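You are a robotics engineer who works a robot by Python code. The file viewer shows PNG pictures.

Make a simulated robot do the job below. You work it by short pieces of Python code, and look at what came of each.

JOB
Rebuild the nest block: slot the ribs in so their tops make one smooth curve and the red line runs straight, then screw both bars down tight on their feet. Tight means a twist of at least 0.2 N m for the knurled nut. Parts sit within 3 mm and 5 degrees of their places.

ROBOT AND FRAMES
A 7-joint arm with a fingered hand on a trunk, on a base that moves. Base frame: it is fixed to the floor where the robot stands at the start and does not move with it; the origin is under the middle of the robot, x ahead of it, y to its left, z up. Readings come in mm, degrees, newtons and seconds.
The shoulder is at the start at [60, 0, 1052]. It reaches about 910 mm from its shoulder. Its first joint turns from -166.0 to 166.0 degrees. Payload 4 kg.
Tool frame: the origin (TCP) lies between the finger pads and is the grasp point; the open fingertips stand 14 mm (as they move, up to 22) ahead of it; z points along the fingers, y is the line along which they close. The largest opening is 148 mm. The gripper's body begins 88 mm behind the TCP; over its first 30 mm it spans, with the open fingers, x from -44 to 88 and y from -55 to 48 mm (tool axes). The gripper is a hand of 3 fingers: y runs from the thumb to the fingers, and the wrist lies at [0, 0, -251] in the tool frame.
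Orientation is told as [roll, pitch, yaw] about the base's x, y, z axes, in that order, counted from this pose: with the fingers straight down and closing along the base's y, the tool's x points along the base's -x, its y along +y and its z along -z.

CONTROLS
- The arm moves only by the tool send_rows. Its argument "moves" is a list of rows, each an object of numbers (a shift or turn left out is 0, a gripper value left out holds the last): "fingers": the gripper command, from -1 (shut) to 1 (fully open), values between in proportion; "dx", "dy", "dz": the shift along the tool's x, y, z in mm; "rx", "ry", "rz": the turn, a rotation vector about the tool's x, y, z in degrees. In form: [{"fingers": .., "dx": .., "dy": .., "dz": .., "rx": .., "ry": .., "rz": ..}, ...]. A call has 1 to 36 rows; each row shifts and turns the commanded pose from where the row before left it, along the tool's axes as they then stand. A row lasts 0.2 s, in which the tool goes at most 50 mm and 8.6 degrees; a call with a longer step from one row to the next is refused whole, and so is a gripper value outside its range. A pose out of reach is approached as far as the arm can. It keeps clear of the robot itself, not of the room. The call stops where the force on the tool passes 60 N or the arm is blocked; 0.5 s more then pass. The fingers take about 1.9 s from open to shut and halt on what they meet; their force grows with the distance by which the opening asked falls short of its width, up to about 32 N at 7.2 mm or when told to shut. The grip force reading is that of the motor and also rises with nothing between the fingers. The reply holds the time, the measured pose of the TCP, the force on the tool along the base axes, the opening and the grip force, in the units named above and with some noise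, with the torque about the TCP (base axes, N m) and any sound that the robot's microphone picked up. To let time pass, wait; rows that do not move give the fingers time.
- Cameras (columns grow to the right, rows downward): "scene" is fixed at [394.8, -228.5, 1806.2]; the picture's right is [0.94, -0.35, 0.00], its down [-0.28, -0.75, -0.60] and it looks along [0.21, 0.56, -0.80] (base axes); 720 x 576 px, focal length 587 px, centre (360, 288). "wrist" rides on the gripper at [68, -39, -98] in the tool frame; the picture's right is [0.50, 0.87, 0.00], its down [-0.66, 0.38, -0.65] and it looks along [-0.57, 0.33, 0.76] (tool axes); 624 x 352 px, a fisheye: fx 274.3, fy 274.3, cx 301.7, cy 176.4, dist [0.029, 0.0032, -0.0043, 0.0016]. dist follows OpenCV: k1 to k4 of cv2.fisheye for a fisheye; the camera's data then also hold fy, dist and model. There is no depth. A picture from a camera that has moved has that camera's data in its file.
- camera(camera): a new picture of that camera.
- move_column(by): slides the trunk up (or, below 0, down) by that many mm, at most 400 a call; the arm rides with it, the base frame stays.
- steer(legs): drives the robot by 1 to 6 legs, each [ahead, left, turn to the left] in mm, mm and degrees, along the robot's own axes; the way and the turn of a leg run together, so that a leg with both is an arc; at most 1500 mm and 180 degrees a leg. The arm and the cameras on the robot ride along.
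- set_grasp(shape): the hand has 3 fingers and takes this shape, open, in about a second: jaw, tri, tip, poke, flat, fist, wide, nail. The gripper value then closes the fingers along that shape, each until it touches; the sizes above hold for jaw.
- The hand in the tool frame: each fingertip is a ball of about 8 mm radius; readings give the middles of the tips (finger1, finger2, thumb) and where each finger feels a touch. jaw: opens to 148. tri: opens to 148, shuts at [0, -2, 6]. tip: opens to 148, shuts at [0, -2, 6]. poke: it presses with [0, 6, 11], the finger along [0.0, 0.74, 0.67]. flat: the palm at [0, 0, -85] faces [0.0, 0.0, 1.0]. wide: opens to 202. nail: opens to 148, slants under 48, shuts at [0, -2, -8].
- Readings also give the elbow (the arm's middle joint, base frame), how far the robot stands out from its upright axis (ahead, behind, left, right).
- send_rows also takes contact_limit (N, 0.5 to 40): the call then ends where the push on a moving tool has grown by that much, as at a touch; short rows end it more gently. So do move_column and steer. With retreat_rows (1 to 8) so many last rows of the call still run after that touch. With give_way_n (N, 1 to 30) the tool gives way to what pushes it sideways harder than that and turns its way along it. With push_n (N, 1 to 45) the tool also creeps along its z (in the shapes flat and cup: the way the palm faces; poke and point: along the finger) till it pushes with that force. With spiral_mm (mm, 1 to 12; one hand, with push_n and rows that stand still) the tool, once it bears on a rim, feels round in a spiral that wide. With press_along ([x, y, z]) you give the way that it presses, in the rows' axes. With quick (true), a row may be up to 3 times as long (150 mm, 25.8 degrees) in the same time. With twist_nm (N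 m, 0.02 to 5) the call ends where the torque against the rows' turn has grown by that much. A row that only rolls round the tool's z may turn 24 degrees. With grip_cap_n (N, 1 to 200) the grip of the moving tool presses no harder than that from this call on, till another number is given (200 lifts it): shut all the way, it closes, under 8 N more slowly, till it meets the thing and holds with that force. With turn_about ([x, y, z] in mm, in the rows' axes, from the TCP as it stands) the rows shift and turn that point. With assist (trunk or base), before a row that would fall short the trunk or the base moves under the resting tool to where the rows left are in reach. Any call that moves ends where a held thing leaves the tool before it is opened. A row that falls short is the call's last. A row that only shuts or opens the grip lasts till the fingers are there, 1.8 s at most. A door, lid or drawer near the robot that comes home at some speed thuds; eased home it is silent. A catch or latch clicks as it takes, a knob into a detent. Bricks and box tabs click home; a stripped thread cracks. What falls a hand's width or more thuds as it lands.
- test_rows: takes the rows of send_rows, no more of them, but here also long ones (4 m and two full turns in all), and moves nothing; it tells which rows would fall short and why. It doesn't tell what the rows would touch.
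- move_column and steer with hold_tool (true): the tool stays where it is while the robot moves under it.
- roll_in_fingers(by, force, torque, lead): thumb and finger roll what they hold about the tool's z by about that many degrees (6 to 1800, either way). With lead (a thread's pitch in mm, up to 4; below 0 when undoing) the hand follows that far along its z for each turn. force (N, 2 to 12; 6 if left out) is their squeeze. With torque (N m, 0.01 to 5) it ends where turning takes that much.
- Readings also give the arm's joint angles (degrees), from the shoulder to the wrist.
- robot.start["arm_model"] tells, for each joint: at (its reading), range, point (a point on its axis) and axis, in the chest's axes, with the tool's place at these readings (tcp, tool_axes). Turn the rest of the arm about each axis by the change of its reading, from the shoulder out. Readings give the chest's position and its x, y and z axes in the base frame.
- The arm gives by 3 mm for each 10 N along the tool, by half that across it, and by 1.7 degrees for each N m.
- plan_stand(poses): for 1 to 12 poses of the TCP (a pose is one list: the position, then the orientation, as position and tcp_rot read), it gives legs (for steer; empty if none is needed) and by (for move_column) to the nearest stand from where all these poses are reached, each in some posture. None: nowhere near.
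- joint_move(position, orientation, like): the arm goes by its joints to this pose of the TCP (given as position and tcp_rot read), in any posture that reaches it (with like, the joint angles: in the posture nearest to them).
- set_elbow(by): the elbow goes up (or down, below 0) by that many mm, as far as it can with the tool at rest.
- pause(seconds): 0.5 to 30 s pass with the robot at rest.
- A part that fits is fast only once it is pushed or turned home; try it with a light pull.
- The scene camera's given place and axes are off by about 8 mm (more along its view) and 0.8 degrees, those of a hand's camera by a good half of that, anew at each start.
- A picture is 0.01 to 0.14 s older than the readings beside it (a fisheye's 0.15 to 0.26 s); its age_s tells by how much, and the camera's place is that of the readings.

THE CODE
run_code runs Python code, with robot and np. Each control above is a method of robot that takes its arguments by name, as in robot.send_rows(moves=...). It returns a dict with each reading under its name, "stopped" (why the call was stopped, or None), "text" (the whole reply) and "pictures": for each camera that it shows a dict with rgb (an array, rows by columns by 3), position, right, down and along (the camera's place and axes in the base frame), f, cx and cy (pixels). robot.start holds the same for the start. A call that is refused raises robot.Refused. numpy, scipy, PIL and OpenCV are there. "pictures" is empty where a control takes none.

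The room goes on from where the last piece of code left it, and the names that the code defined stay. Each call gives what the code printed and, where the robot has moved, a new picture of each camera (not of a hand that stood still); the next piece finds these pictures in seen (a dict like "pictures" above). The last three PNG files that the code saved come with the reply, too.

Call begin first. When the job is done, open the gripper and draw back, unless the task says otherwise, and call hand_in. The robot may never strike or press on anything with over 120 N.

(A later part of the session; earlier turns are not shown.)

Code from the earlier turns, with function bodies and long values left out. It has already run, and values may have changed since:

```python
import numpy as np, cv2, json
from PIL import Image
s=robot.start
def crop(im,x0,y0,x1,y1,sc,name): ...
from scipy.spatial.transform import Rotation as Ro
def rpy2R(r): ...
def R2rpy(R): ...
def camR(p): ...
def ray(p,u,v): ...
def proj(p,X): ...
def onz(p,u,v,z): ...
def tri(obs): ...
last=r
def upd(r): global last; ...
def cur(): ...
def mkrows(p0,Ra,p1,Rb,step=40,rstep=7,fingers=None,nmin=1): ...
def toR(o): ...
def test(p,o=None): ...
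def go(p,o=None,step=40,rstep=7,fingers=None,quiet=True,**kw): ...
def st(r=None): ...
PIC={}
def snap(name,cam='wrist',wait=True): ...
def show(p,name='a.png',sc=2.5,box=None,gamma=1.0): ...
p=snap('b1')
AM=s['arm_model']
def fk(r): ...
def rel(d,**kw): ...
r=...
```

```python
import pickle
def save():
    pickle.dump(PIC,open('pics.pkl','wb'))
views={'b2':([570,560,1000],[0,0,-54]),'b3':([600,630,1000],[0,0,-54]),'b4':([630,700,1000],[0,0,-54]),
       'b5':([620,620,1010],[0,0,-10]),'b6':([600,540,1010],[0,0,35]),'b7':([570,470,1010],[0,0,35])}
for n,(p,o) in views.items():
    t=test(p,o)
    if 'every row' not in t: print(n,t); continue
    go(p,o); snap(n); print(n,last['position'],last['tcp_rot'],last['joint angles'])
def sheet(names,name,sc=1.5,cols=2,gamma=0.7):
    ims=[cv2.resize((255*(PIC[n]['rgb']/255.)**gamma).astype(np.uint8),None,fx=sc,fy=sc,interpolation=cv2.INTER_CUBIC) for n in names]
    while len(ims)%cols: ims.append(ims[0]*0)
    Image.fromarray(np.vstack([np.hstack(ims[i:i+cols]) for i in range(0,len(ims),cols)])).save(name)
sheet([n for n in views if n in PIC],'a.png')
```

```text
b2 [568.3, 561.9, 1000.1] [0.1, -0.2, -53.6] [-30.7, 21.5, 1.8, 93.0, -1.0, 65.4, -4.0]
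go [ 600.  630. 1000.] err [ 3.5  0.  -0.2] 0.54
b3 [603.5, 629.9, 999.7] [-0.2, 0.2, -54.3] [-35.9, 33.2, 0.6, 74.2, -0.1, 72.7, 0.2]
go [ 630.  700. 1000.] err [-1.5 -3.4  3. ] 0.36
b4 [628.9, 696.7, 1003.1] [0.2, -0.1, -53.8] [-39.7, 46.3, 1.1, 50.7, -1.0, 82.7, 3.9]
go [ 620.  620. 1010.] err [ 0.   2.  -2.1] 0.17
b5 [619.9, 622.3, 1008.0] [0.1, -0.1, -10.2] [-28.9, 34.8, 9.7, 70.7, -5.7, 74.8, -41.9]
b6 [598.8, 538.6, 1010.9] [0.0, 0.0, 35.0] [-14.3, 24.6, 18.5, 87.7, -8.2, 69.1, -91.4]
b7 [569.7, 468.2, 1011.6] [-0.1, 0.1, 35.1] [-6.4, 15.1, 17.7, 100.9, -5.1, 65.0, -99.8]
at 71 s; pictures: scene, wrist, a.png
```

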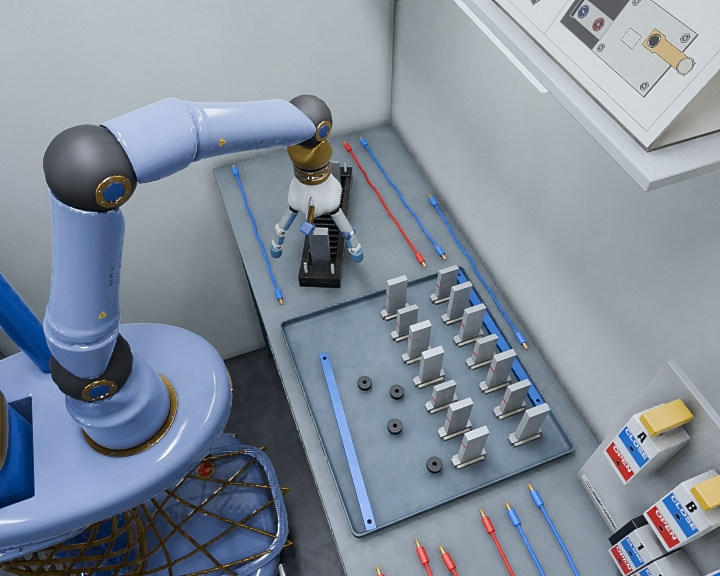

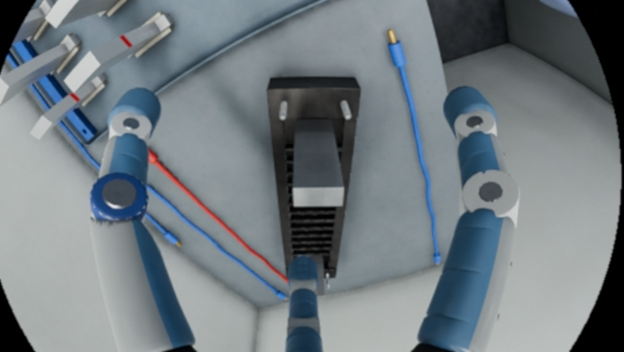

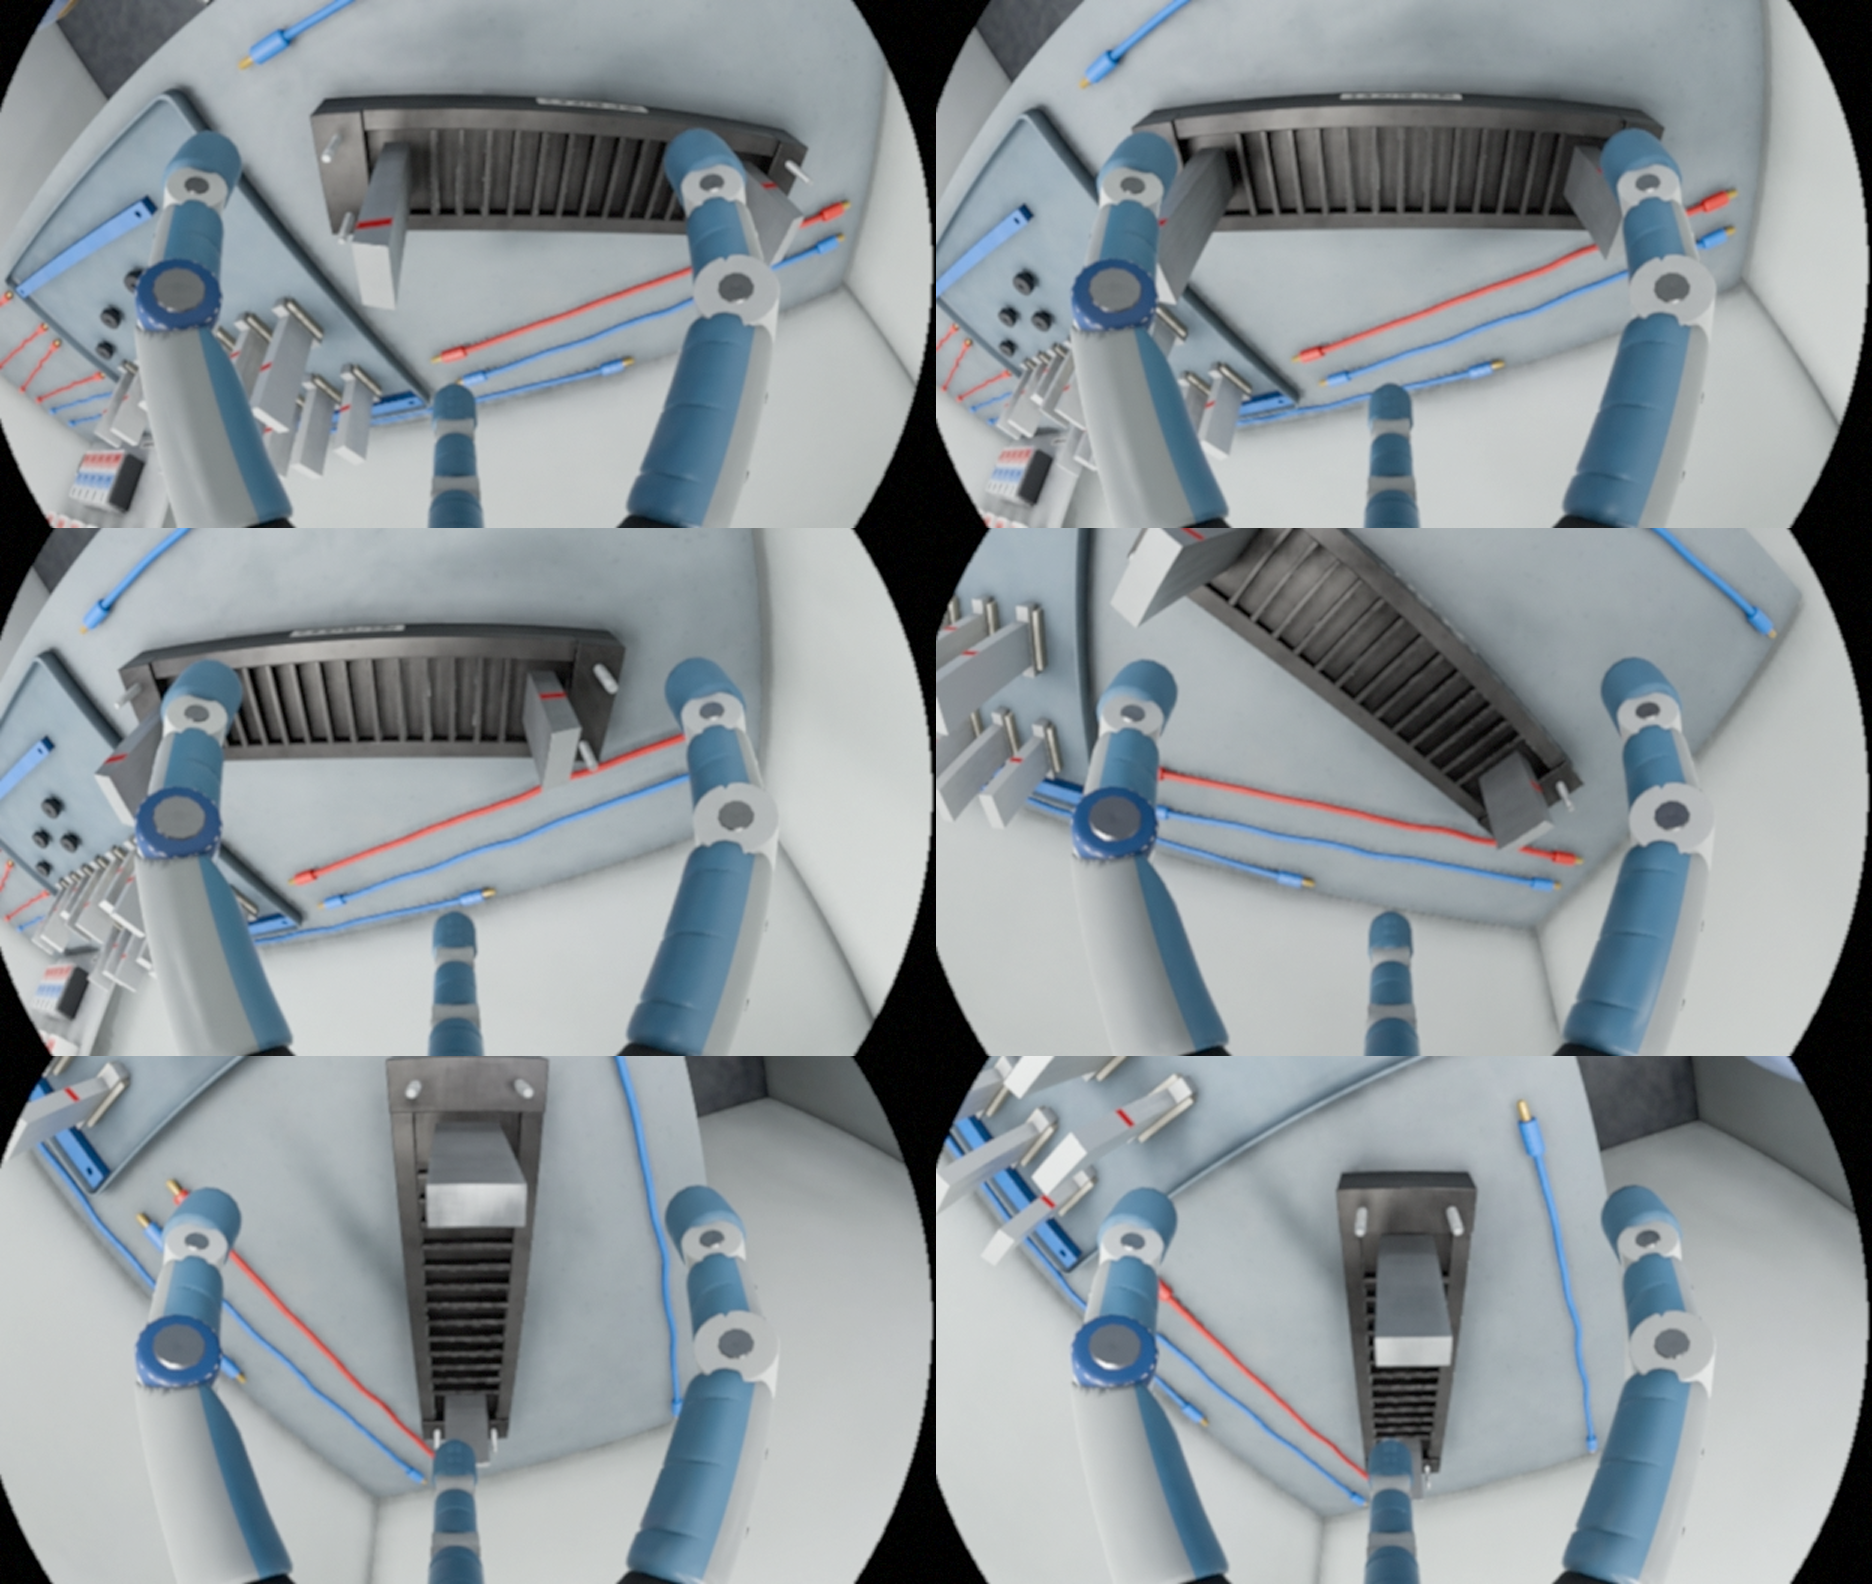

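```python
def grid(p,box,sc,name,gamma=0.6,pts=None,lines=None,tick=10):
    im=p['rgb'] if isinstance(p,dict) else p
    im=(255*(im/255.)**gamma).astype(np.uint8)
    x0,y0,x1,y1=box
    c=cv2.resize(im[y0:y1,x0:x1],None,fx=sc,fy=sc,interpolation=cv2.INTER_CUBIC).copy()
    f=lambda u,v:(int(round((u-x0+0.5)*sc-0.5)),int(round((v-y0+0.5)*sc-0.5)))
    if tick:
        for u in range((x0//tick+1)*tick,x1,tick):
            X=f(u,0)[0]; cv2.line(c,(X,0),(X,8),(255,255,0),1)
            if u%(2*tick)==0: cv2.putText(c,str(u),(X-14,20),0,0.45,(255,0,255),1)
        for v in range((y0//tick+1)*tick,y1,tick):
            Y=f(0,v)[1]; cv2.line(c,(0,Y),(8,Y),(255,255,0),1)
            if v%(2*tick)==0: cv2.putText(c,str(v),(10,Y+4),0,0.45,(255,0,255),1)
    if pts is not None:
        for u,v in pts: cv2.circle(c,f(u,v),2,(0,255,0),-1)
    if lines is not None:
        for L in lines: cv2.polylines(c,[np.array([f(u,v) for u,v in L],np.int32)],False,(0,255,0),1,cv2.LINE_AA)
    if name: Image.fromarray(c).save(name)
    return c
grid(PIC['b2'],(190,50,450,220),6,'a.png',gamma=0.5)
grid(PIC['b4'],(170,50,430,200),6,'b.png',gamma=0.5)
grid(PIC['b6'],(230,0,400,200),6,'c.png',gamma=0.5)
```

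```text
at 71 s; pictures: a.png, b.png, c.png
```

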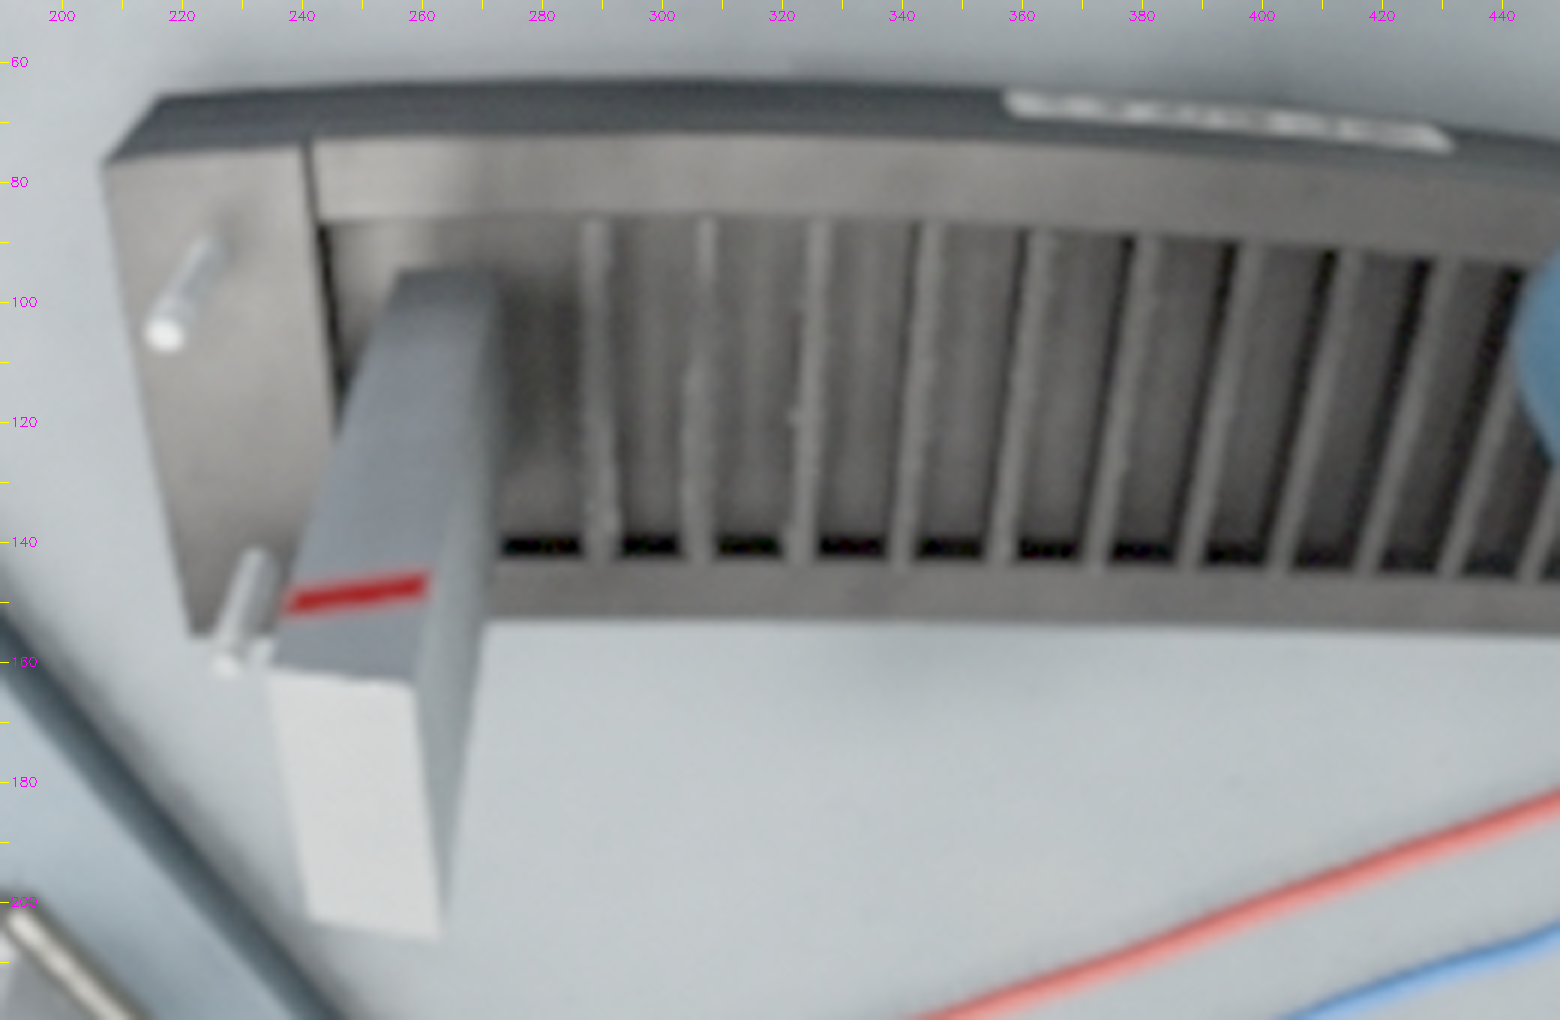

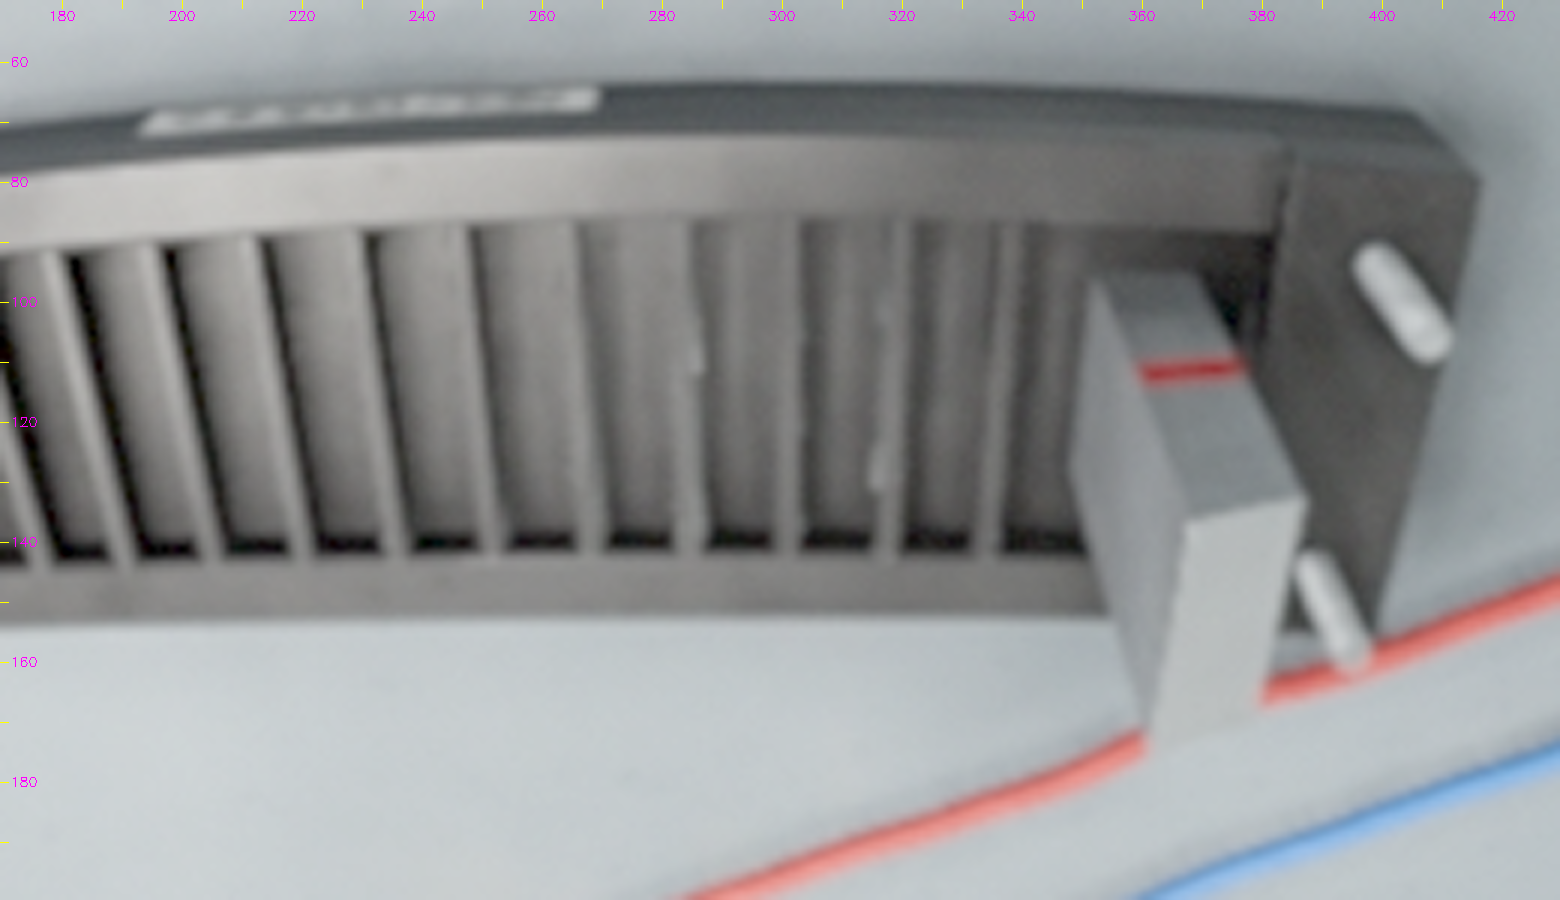

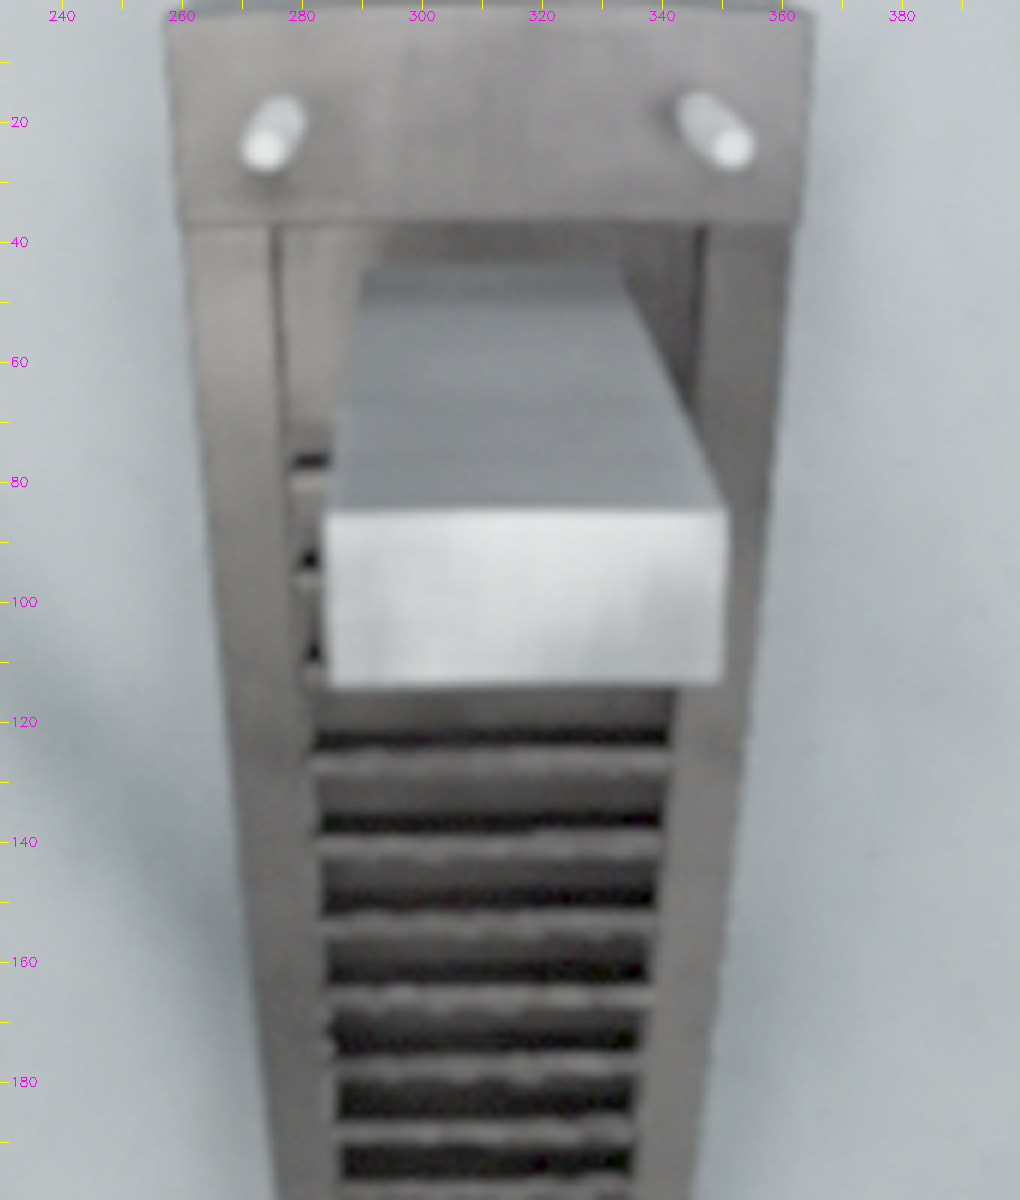

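```python
grid(PIC['b7'],(240,20,460,230),6,'a.png',gamma=0.5)
grid(PIC['b5'],(290,90,510,250),6,'b.png',gamma=0.5)
grid(PIC['b1'],(150,80,470,230),5,'c.png',gamma=0.5)
OBS={}
def add(view,box0,sc,**pts):
    for k,(X,Y) in pts.items():
        OBS.setdefault(k,{})[view]=(box0[0]+(X+0.5)/sc-0.5,box0[1]+(Y+0.5)/sc-0.5)
add('b2',(190,50),6,A=(104,162),B=(190,636),A0=(160,96),sNL=(164,334),sNR=(226,662),P1=(268,668),P2=(414,682),P3=(310,918),P4=(440,938),R1o=(287,603),R1i=(430,583))
add('b6',(230,0),6,A=(815,17),B=(165,12),sNL=(733,148),sNR=(264,152),P1=(727,510),P2=(722,682),P3=(325,512),P4=(328,687))
add('b4',(170,50),6,C=(1480,178),D=(1376,632),C0=(1412,112),sFL=(1431,341),sFR=(1352,657),Q2=(1186,521),Q1=(1306,494),Q4=(1148,757),Q3=(1260,725),R2i=(1138,376),R2o=(1246,366))
for k,o in OBS.items():
    if len(o)>1: print(k,*tri([(PIC[v],*uv) for v,uv in o.items()]))
```

```text
A [530.9  500.33 906.33] [array([1.1, 0.6]), array([ 0.9, -1. ])]
B [598.97 469.11 905.73] [array([0.9, 0.6]), array([ 0.8, -1.2])]
sNL [547.92 506.56 930.22] [array([1.3, 0.8]), array([ 1.1, -1.3])]
sNR [592.35 486.84 929.71] [array([1.5, 1.1]), array([ 1.4, -1.9])]
P1 [564.08 523.12 982.29] [array([1.1, 0.8]), array([ 0.9, -1.2])]
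P2 [569.47 536.16 985.21] [array([1.6, 1.3]), array([ 1.2, -1.8])]
P3 [593.52 509.5  982.89] [array([1.3, 1.1]), array([ 1.1, -1.8])]
P4 [599.36 522.4  985.73] [array([1.7, 1.6]), array([ 1.5, -2.5])]
at 71 s; pictures: a.png, b.png, c.png
```

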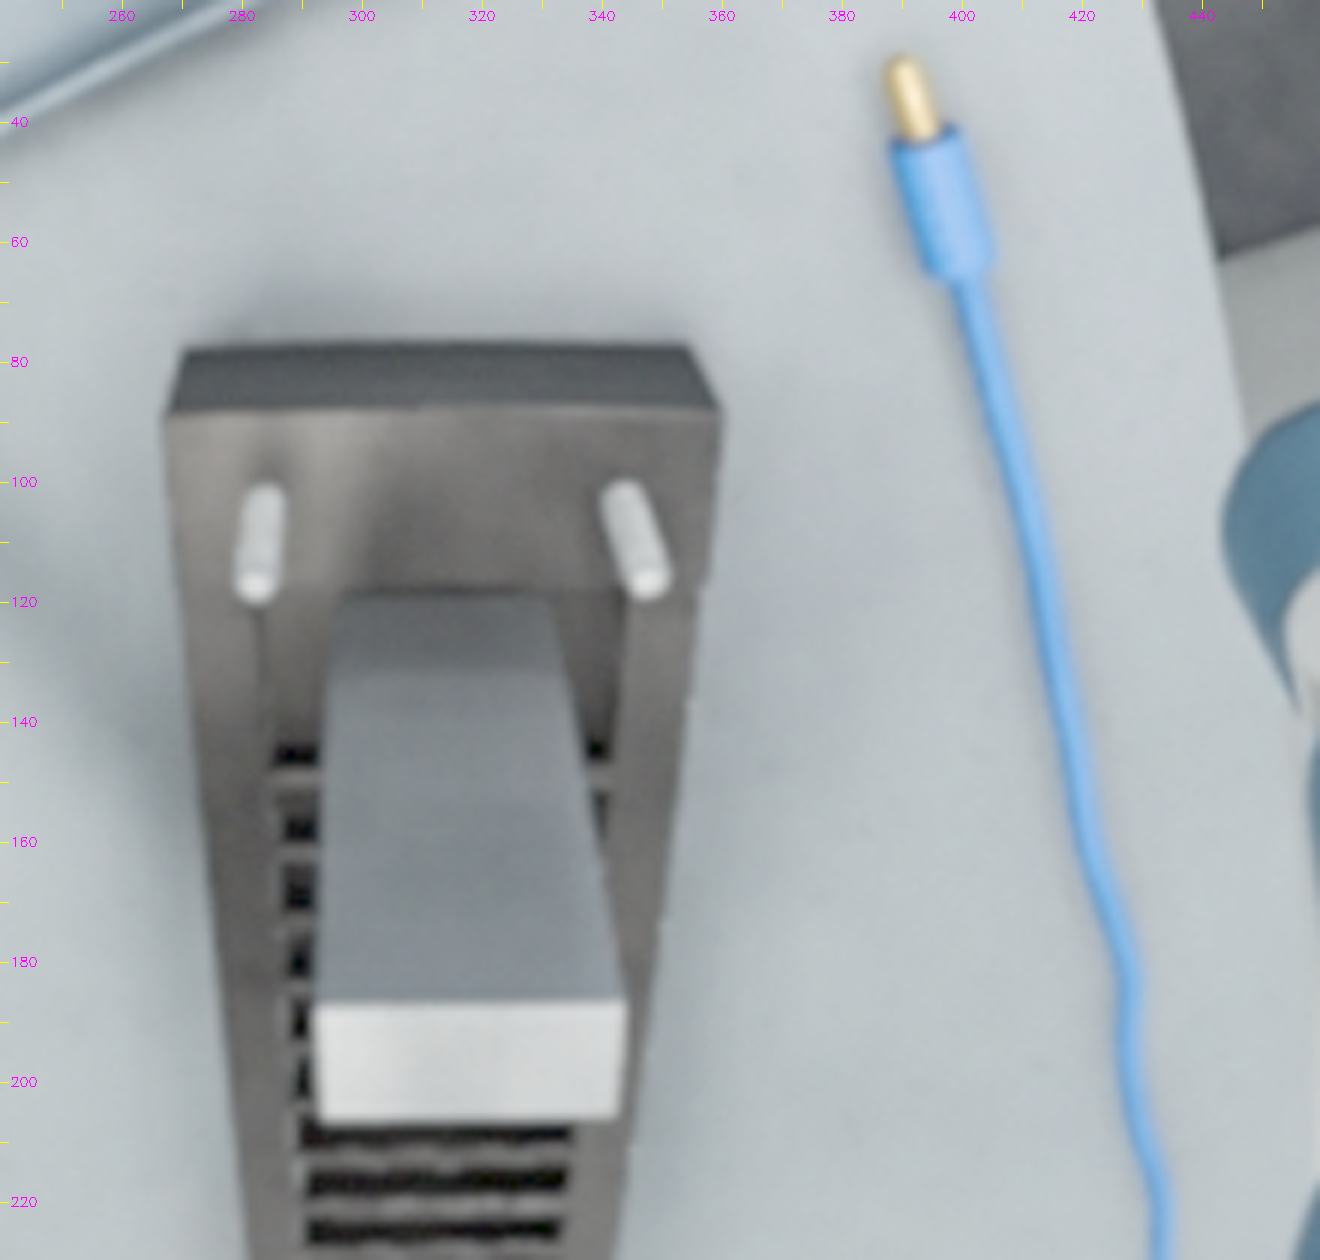

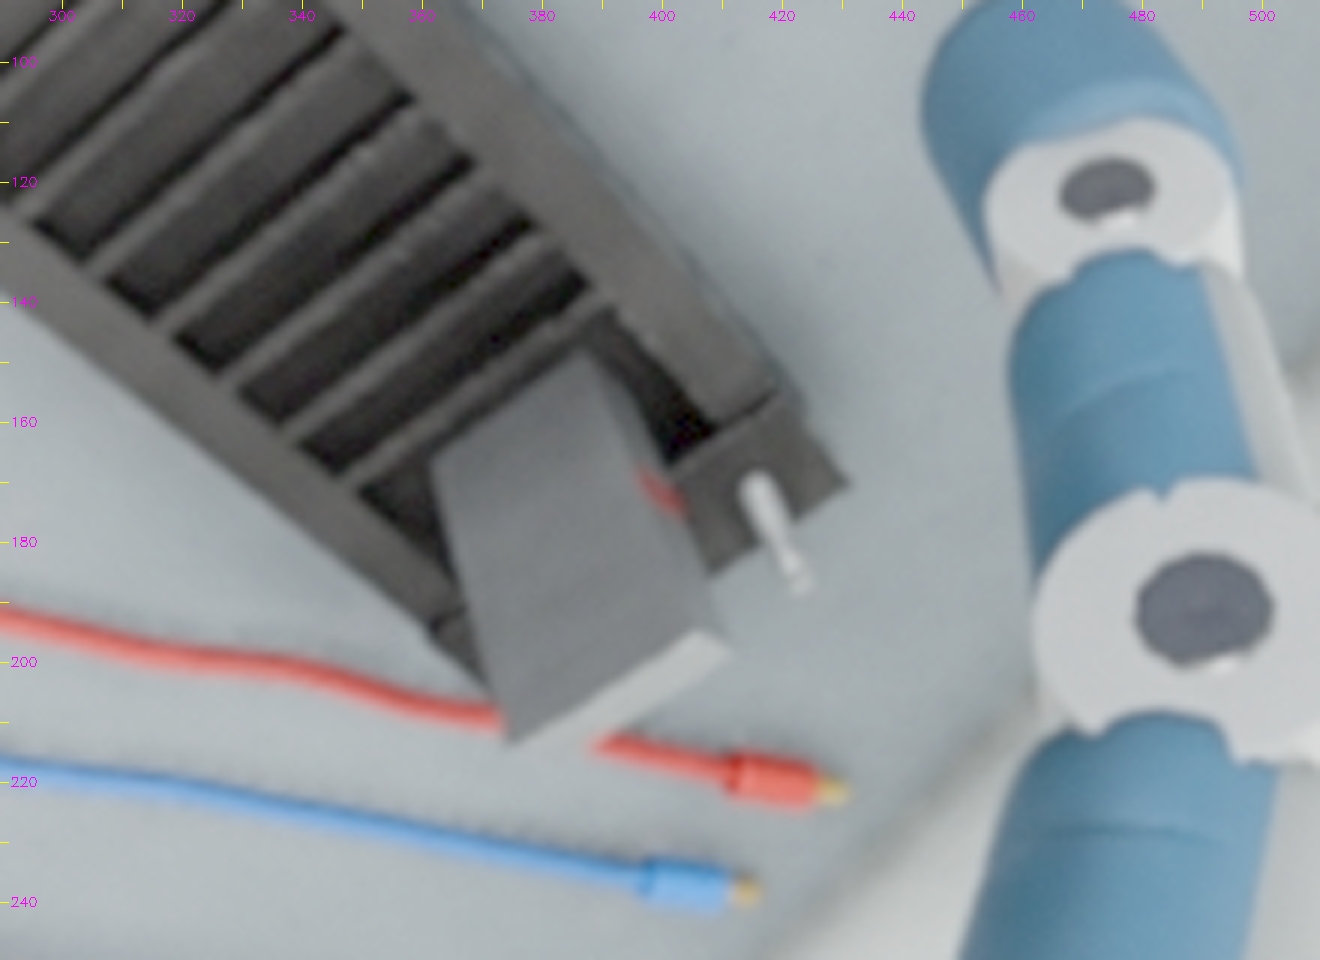

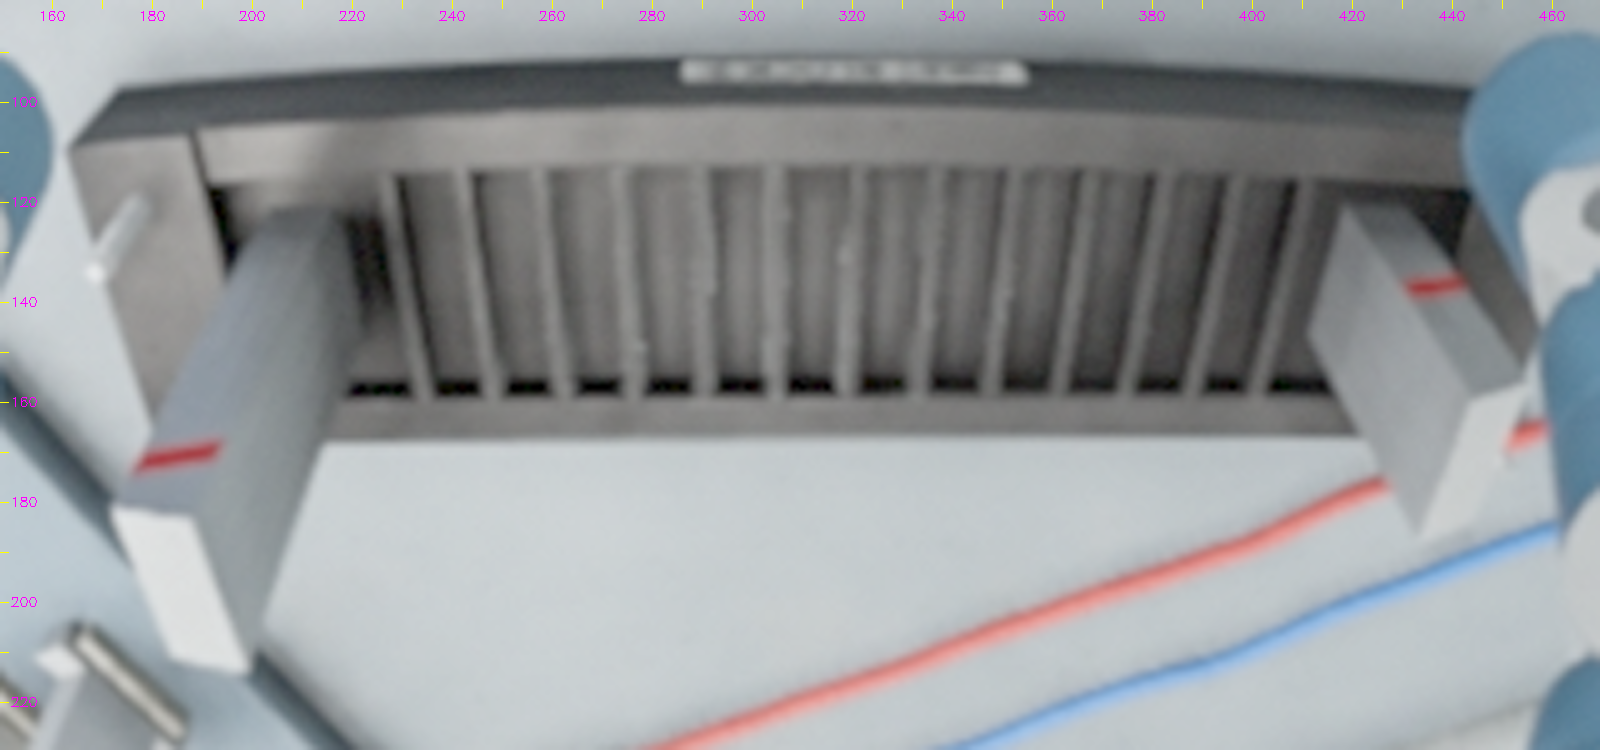

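```python
add('b7',(240,20),6,A=(722,409),B=(165,414),A0=(688,346),B0=(184,350),sNL=(648,581),sNR=(256,585),P1=(626,1000),P2=(617,1117),P3=(315,1004),P4=(320,1121),G1=(903,68))
add('b5',(290,90),6,C=(850,484),sFL=(799,582),Q2=(697,631),Q1=(731,651),Q4=(506,745))
add('b1',(150,80),5,A=(69,147),A0=(119,89),sNL=(97,272),P1=(112,506),P2=(192,516),P3=(173,660),P4=(250,675),R1o=(135,464),R1i=(220,449),Q2=(1468,398),Q1=(1522,382),Q4=(1420,538),R2i=(1408,290),R2o=(1464,283))
del OBS['G1']
from scipy.optimize import least_squares
for n,p in PIC.items():
    print(n,p['R'].T@(p['position']-p['tcp']),np.round(camR(p)@p['R'],4).ravel())
p=PIC['b1']; Tc0=p['R'].T@(p['position']-p['tcp']); Mc0=camR(p)@p['R']
def corr(p,he,dp=None):
    # he: 3 shift (tool axes), 3 rot (deg, camera axes)
    q=dict(p); M=camR(p); Rt=M.T@Mc0
    M2=Ro.from_rotvec(np.radians(he[3:6])).as_matrix()@M
    q['position']=np.array(p['position'])+Rt@he[:3]
    if dp is not None:
        q['position']=q['position']+dp[:3]; M2=M2@Ro.from_rotvec(np.radians(dp[3:6])).as_matrix().T
    q['right'],q['down'],q['along']=M2
    return q
def BA(OBS,sp=0.7,sr=0.1,he0=np.zeros(6),verbose=True):
    keys=[k for k,o in OBS.items() if len(o)>1]; vs=sorted({v for k in keys for v in OBS[k]})
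    X0=np.array([tri([(PIC[v],*uv) for v,uv in OBS[k].items()])[0] for k in keys])
    def f(x):
        he=x[:6];dp=x[6:6+6*len(vs)].reshape(-1,6);X=x[6+6*len(vs):].reshape(-1,3);res=[]
        for j,v in enumerate(vs):
            q=corr(PIC[v],he,dp[j]); idx=[i for i,k in enumerate(keys) if v in OBS[k]]
            res.append(((proj(q,X[idx])-np.array([OBS[keys[i]][v] for i in idx]))/0.4).ravel())
        res+=[he[:3]/5,he[3:]/0.5,(dp[:,:3]/sp).ravel(),(dp[:,3:]/sr).ravel()]
        return np.concatenate(res)
    sol=least_squares(f,np.r_[he0,np.zeros(6*len(vs)),X0.ravel()],loss='soft_l1')
    x=sol.x; cov=np.linalg.inv(sol.jac.T@sol.jac)
    if verbose:
        print('he',x[:6],'+-',np.sqrt(np.diag(cov))[:6],'rms',np.sqrt(np.mean(sol.fun**2)))
        for j,v in enumerate(vs): print(v,x[6+6*j:12+6*j])
    X=x[6+6*len(vs):].reshape(-1,3)
    return x[:6],dict(zip(keys,X)),{v:x[6+6*j:12+6*j] for j,v in enumerate(vs)}
HE,PT,DP=BA(OBS)
for k,v in PT.items(): print(k,v)
```

```text
b1 [ 69.28 -39.03 -98.63] [ 0.5   0.87  0.   -0.66  0.38 -0.65 -0.57  0.33  0.76]
b2 [ 67.08 -39.7  -97.4 ] [ 0.5   0.87  0.   -0.65  0.38 -0.66 -0.57  0.33  0.76]
b3 [ 69.18 -39.92 -99.92] [ 0.5   0.87 -0.   -0.66  0.38 -0.65 -0.57  0.33  0.76]
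b4 [ 68.55 -39.2  -97.96] [ 0.5   0.87 -0.   -0.66  0.38 -0.65 -0.57  0.33  0.76]
b5 [ 69.54 -39.3  -97.69] [ 0.5   0.87  0.   -0.65  0.38 -0.65 -0.57  0.33  0.76]
b6 [ 67.24 -38.49 -97.7 ] [ 0.5   0.86 -0.   -0.66  0.38 -0.65 -0.56  0.33  0.76]
b7 [ 69.36 -37.23 -98.71] [ 0.5   0.87 -0.   -0.66  0.38 -0.65 -0.57  0.33  0.76]
he [ 9.12 -6.2   0.01 -0.43 -0.02 -0.3 ] +- [1.81 1.37 5.   0.31 0.27 0.29] rms 0.6667986511984039
b1 [ 0.14 -0.17 -0.25 -0.01  0.01 -0.01]
b2 [-0.36  0.16  0.73  0.01 -0.01 -0.01]
b4 [ 0.11  0.01 -0.33  0.01  0.01 -0.01]
b5 [ 0.01  0.14  0.29  0.01 -0.02  0.02]
b6 [-0.56 -0.1  -0.36 -0.02  0.02  0.02]
b7 [ 0.73 -0.05  0.08 -0.   -0.02 -0.03]
A [522.08 492.89 880.84]
B [597.83 458.21 881.48]
A0 [522.32 492.93 851.54]
sNL [541.25 500.12 908.79]
sNR [590.88 478.06 908.29]
P1 [559.4  518.39 968.03]
P2 [565.67 533.08 971.17]
P3 [592.43 503.27 968.33]
P4 [599.07 517.82 971.72]
R1o [559.02 519.46 958.16]
R1i [564.98 533.16 954.84]
C [658.76 794.29 879.21]
sFL [666.1  775.05 906.08]
Q2 [657.73 734.41 939.52]
Q1 [665.68 749.52 931.51]
Q4 [691.13 720.13 938.52]
R2i [655.78 735.29 906.5 ]
R2o [663.64 749.9  900.45]
at 71 s; pictures: none, as the robot has not moved
```

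```python
def yawtilt(yaw,tilt):
    # tilt>0: camera looks more horizontally (tool z swings toward the camera's look heading)
    h=np.radians(yaw+30); ax=np.array([np.sin(h),-np.cos(h),0])
    return Ro.from_rotvec(ax*np.radians(tilt)).as_matrix()@rpy2R([0,0,yaw])
print(yawtilt(0,20)[:,2])
go([570,468,1050])
views={'b8':([600,560,1050],yawtilt(90,-10)),'b9':([590,560,1050],yawtilt(0,-25)),'b10':([500,580,1030],yawtilt(-54,20)),
       'b11':([600,620,1040],yawtilt(-110,0)),'b12':([610,600,1040],yawtilt(-160,0)),'b13':([610,600,1040],yawtilt(-215,-10))}
for n,(p,o) in views.items():
    t=test(p,o)
    if 'every row' not in t: print(n,t); continue
    go(p,o); snap(n); print(n,last['position'],last['tcp_rot'],last['joint angles'])
sheet([n for n in views if n in PIC],'a.png')
```

```text
[ 0.3   0.17 -0.94]
b8 [600.2, 560.1, 1050.1] [-4.9, 8.9, 89.9] [-16.2, 26.6, 27.5, 79.9, -22.3, 79.2, -134.6]
b9 [591.4, 559.9, 1050.6] [-12.9, 21.5, -2.3] [-25.9, 46.1, 11.0, 47.6, -6.1, 111.6, -56.4]
b10 [499.4, 582.2, 1029.6] [10.6, -17.1, -55.9] [-48.1, 8.4, 2.7, 108.7, -23.0, 59.2, 25.8]
b11 [600.5, 619.5, 1038.5] [-0.1, -0.4, -109.9] [-38.2, 30.7, -3.9, 71.6, 1.8, 78.0, 53.8]
b12 [609.2, 599.6, 1040.1] [0.0, 0.0, -160.1] [-42.0, 30.1, -13.6, 73.0, 6.9, 77.5, 98.2]
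b13 [609.9, 599.3, 1040.2] [-5.0, 8.7, 144.6] [-54.9, 25.5, -26.0, 83.2, 5.4, 65.6, 154.4]
at 88 s; pictures: scene, wrist, a.png
```

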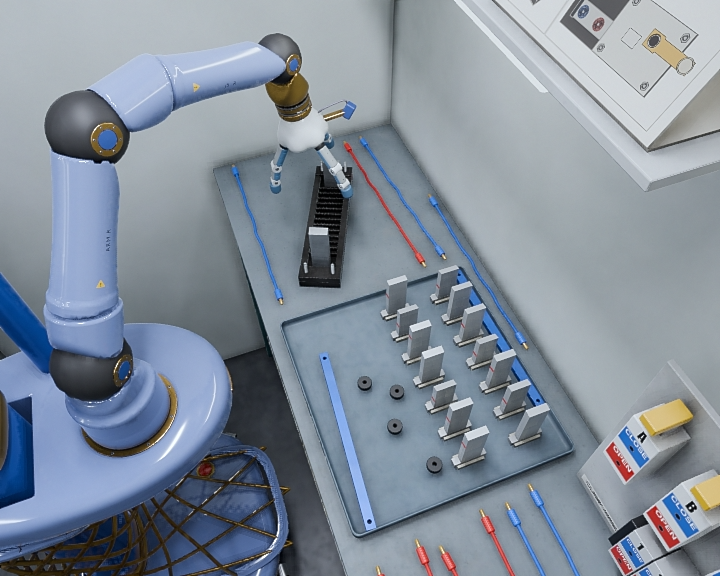

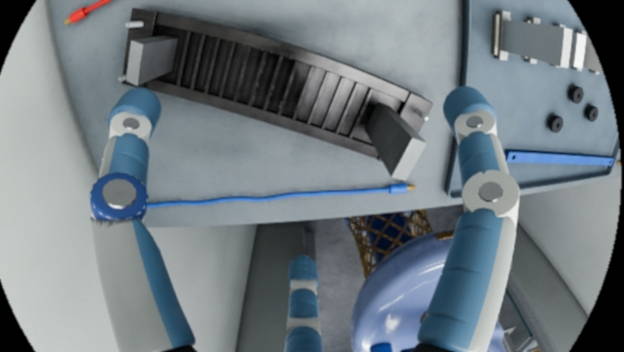

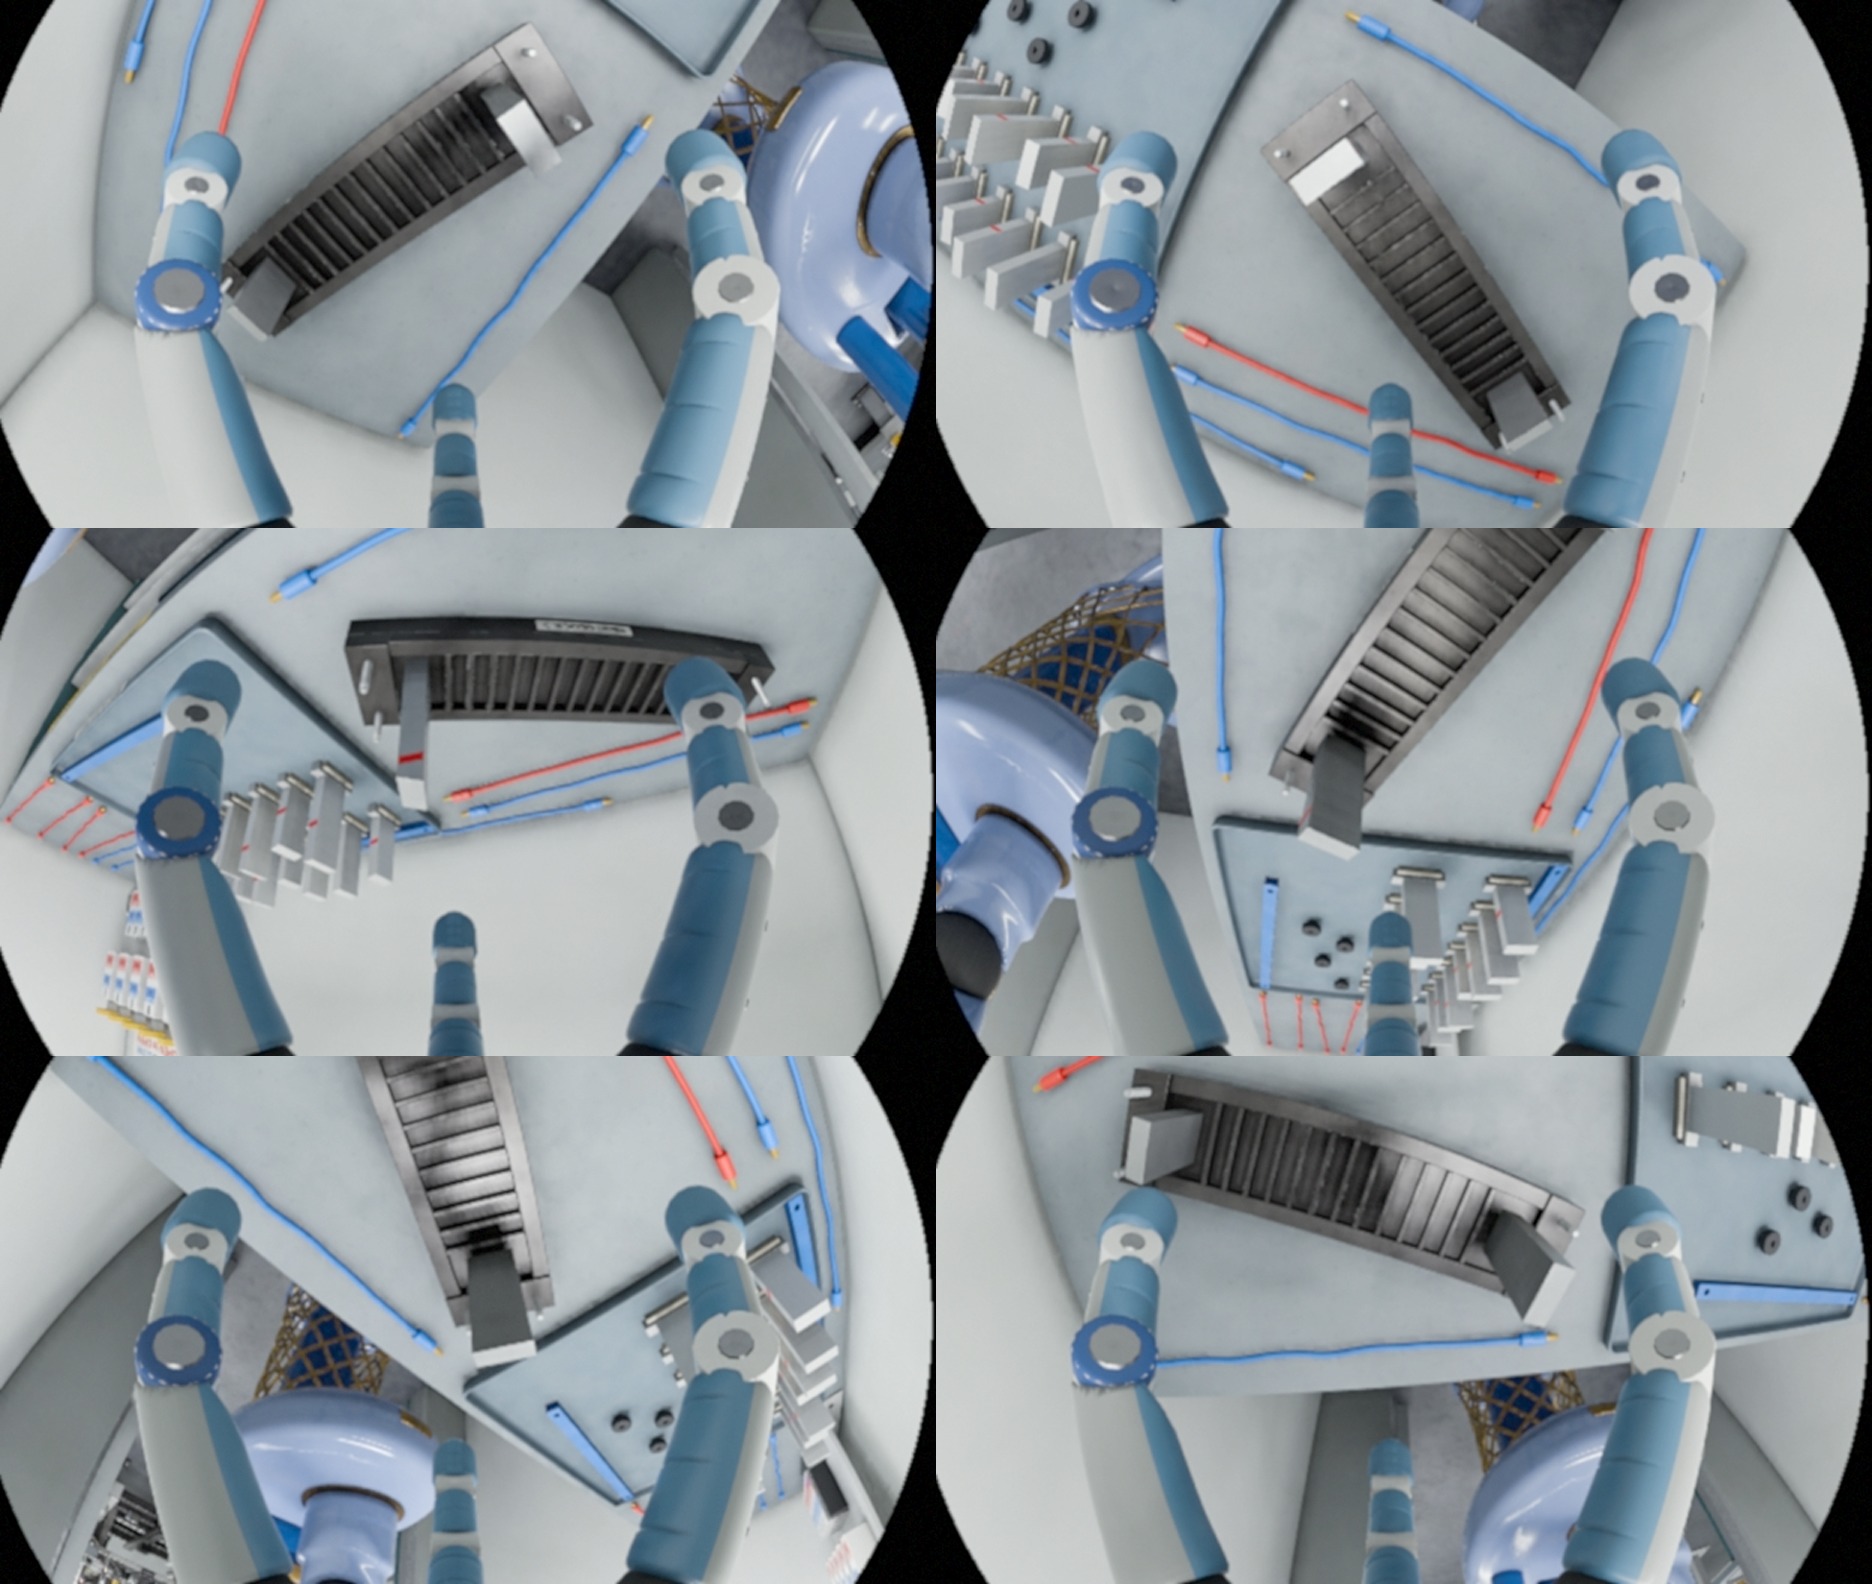

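```python
save()
grid(PIC['b8'],(140,0,440,240),5,'a.png',gamma=0.5)
grid(PIC['b9'],(150,0,440,330),5,'b.png',gamma=0.5)
grid(PIC['b13'],(70,0,440,190),5,'c.png',gamma=0.5)
```

```text
at 88 s; pictures: a.png, b.png, c.png
```

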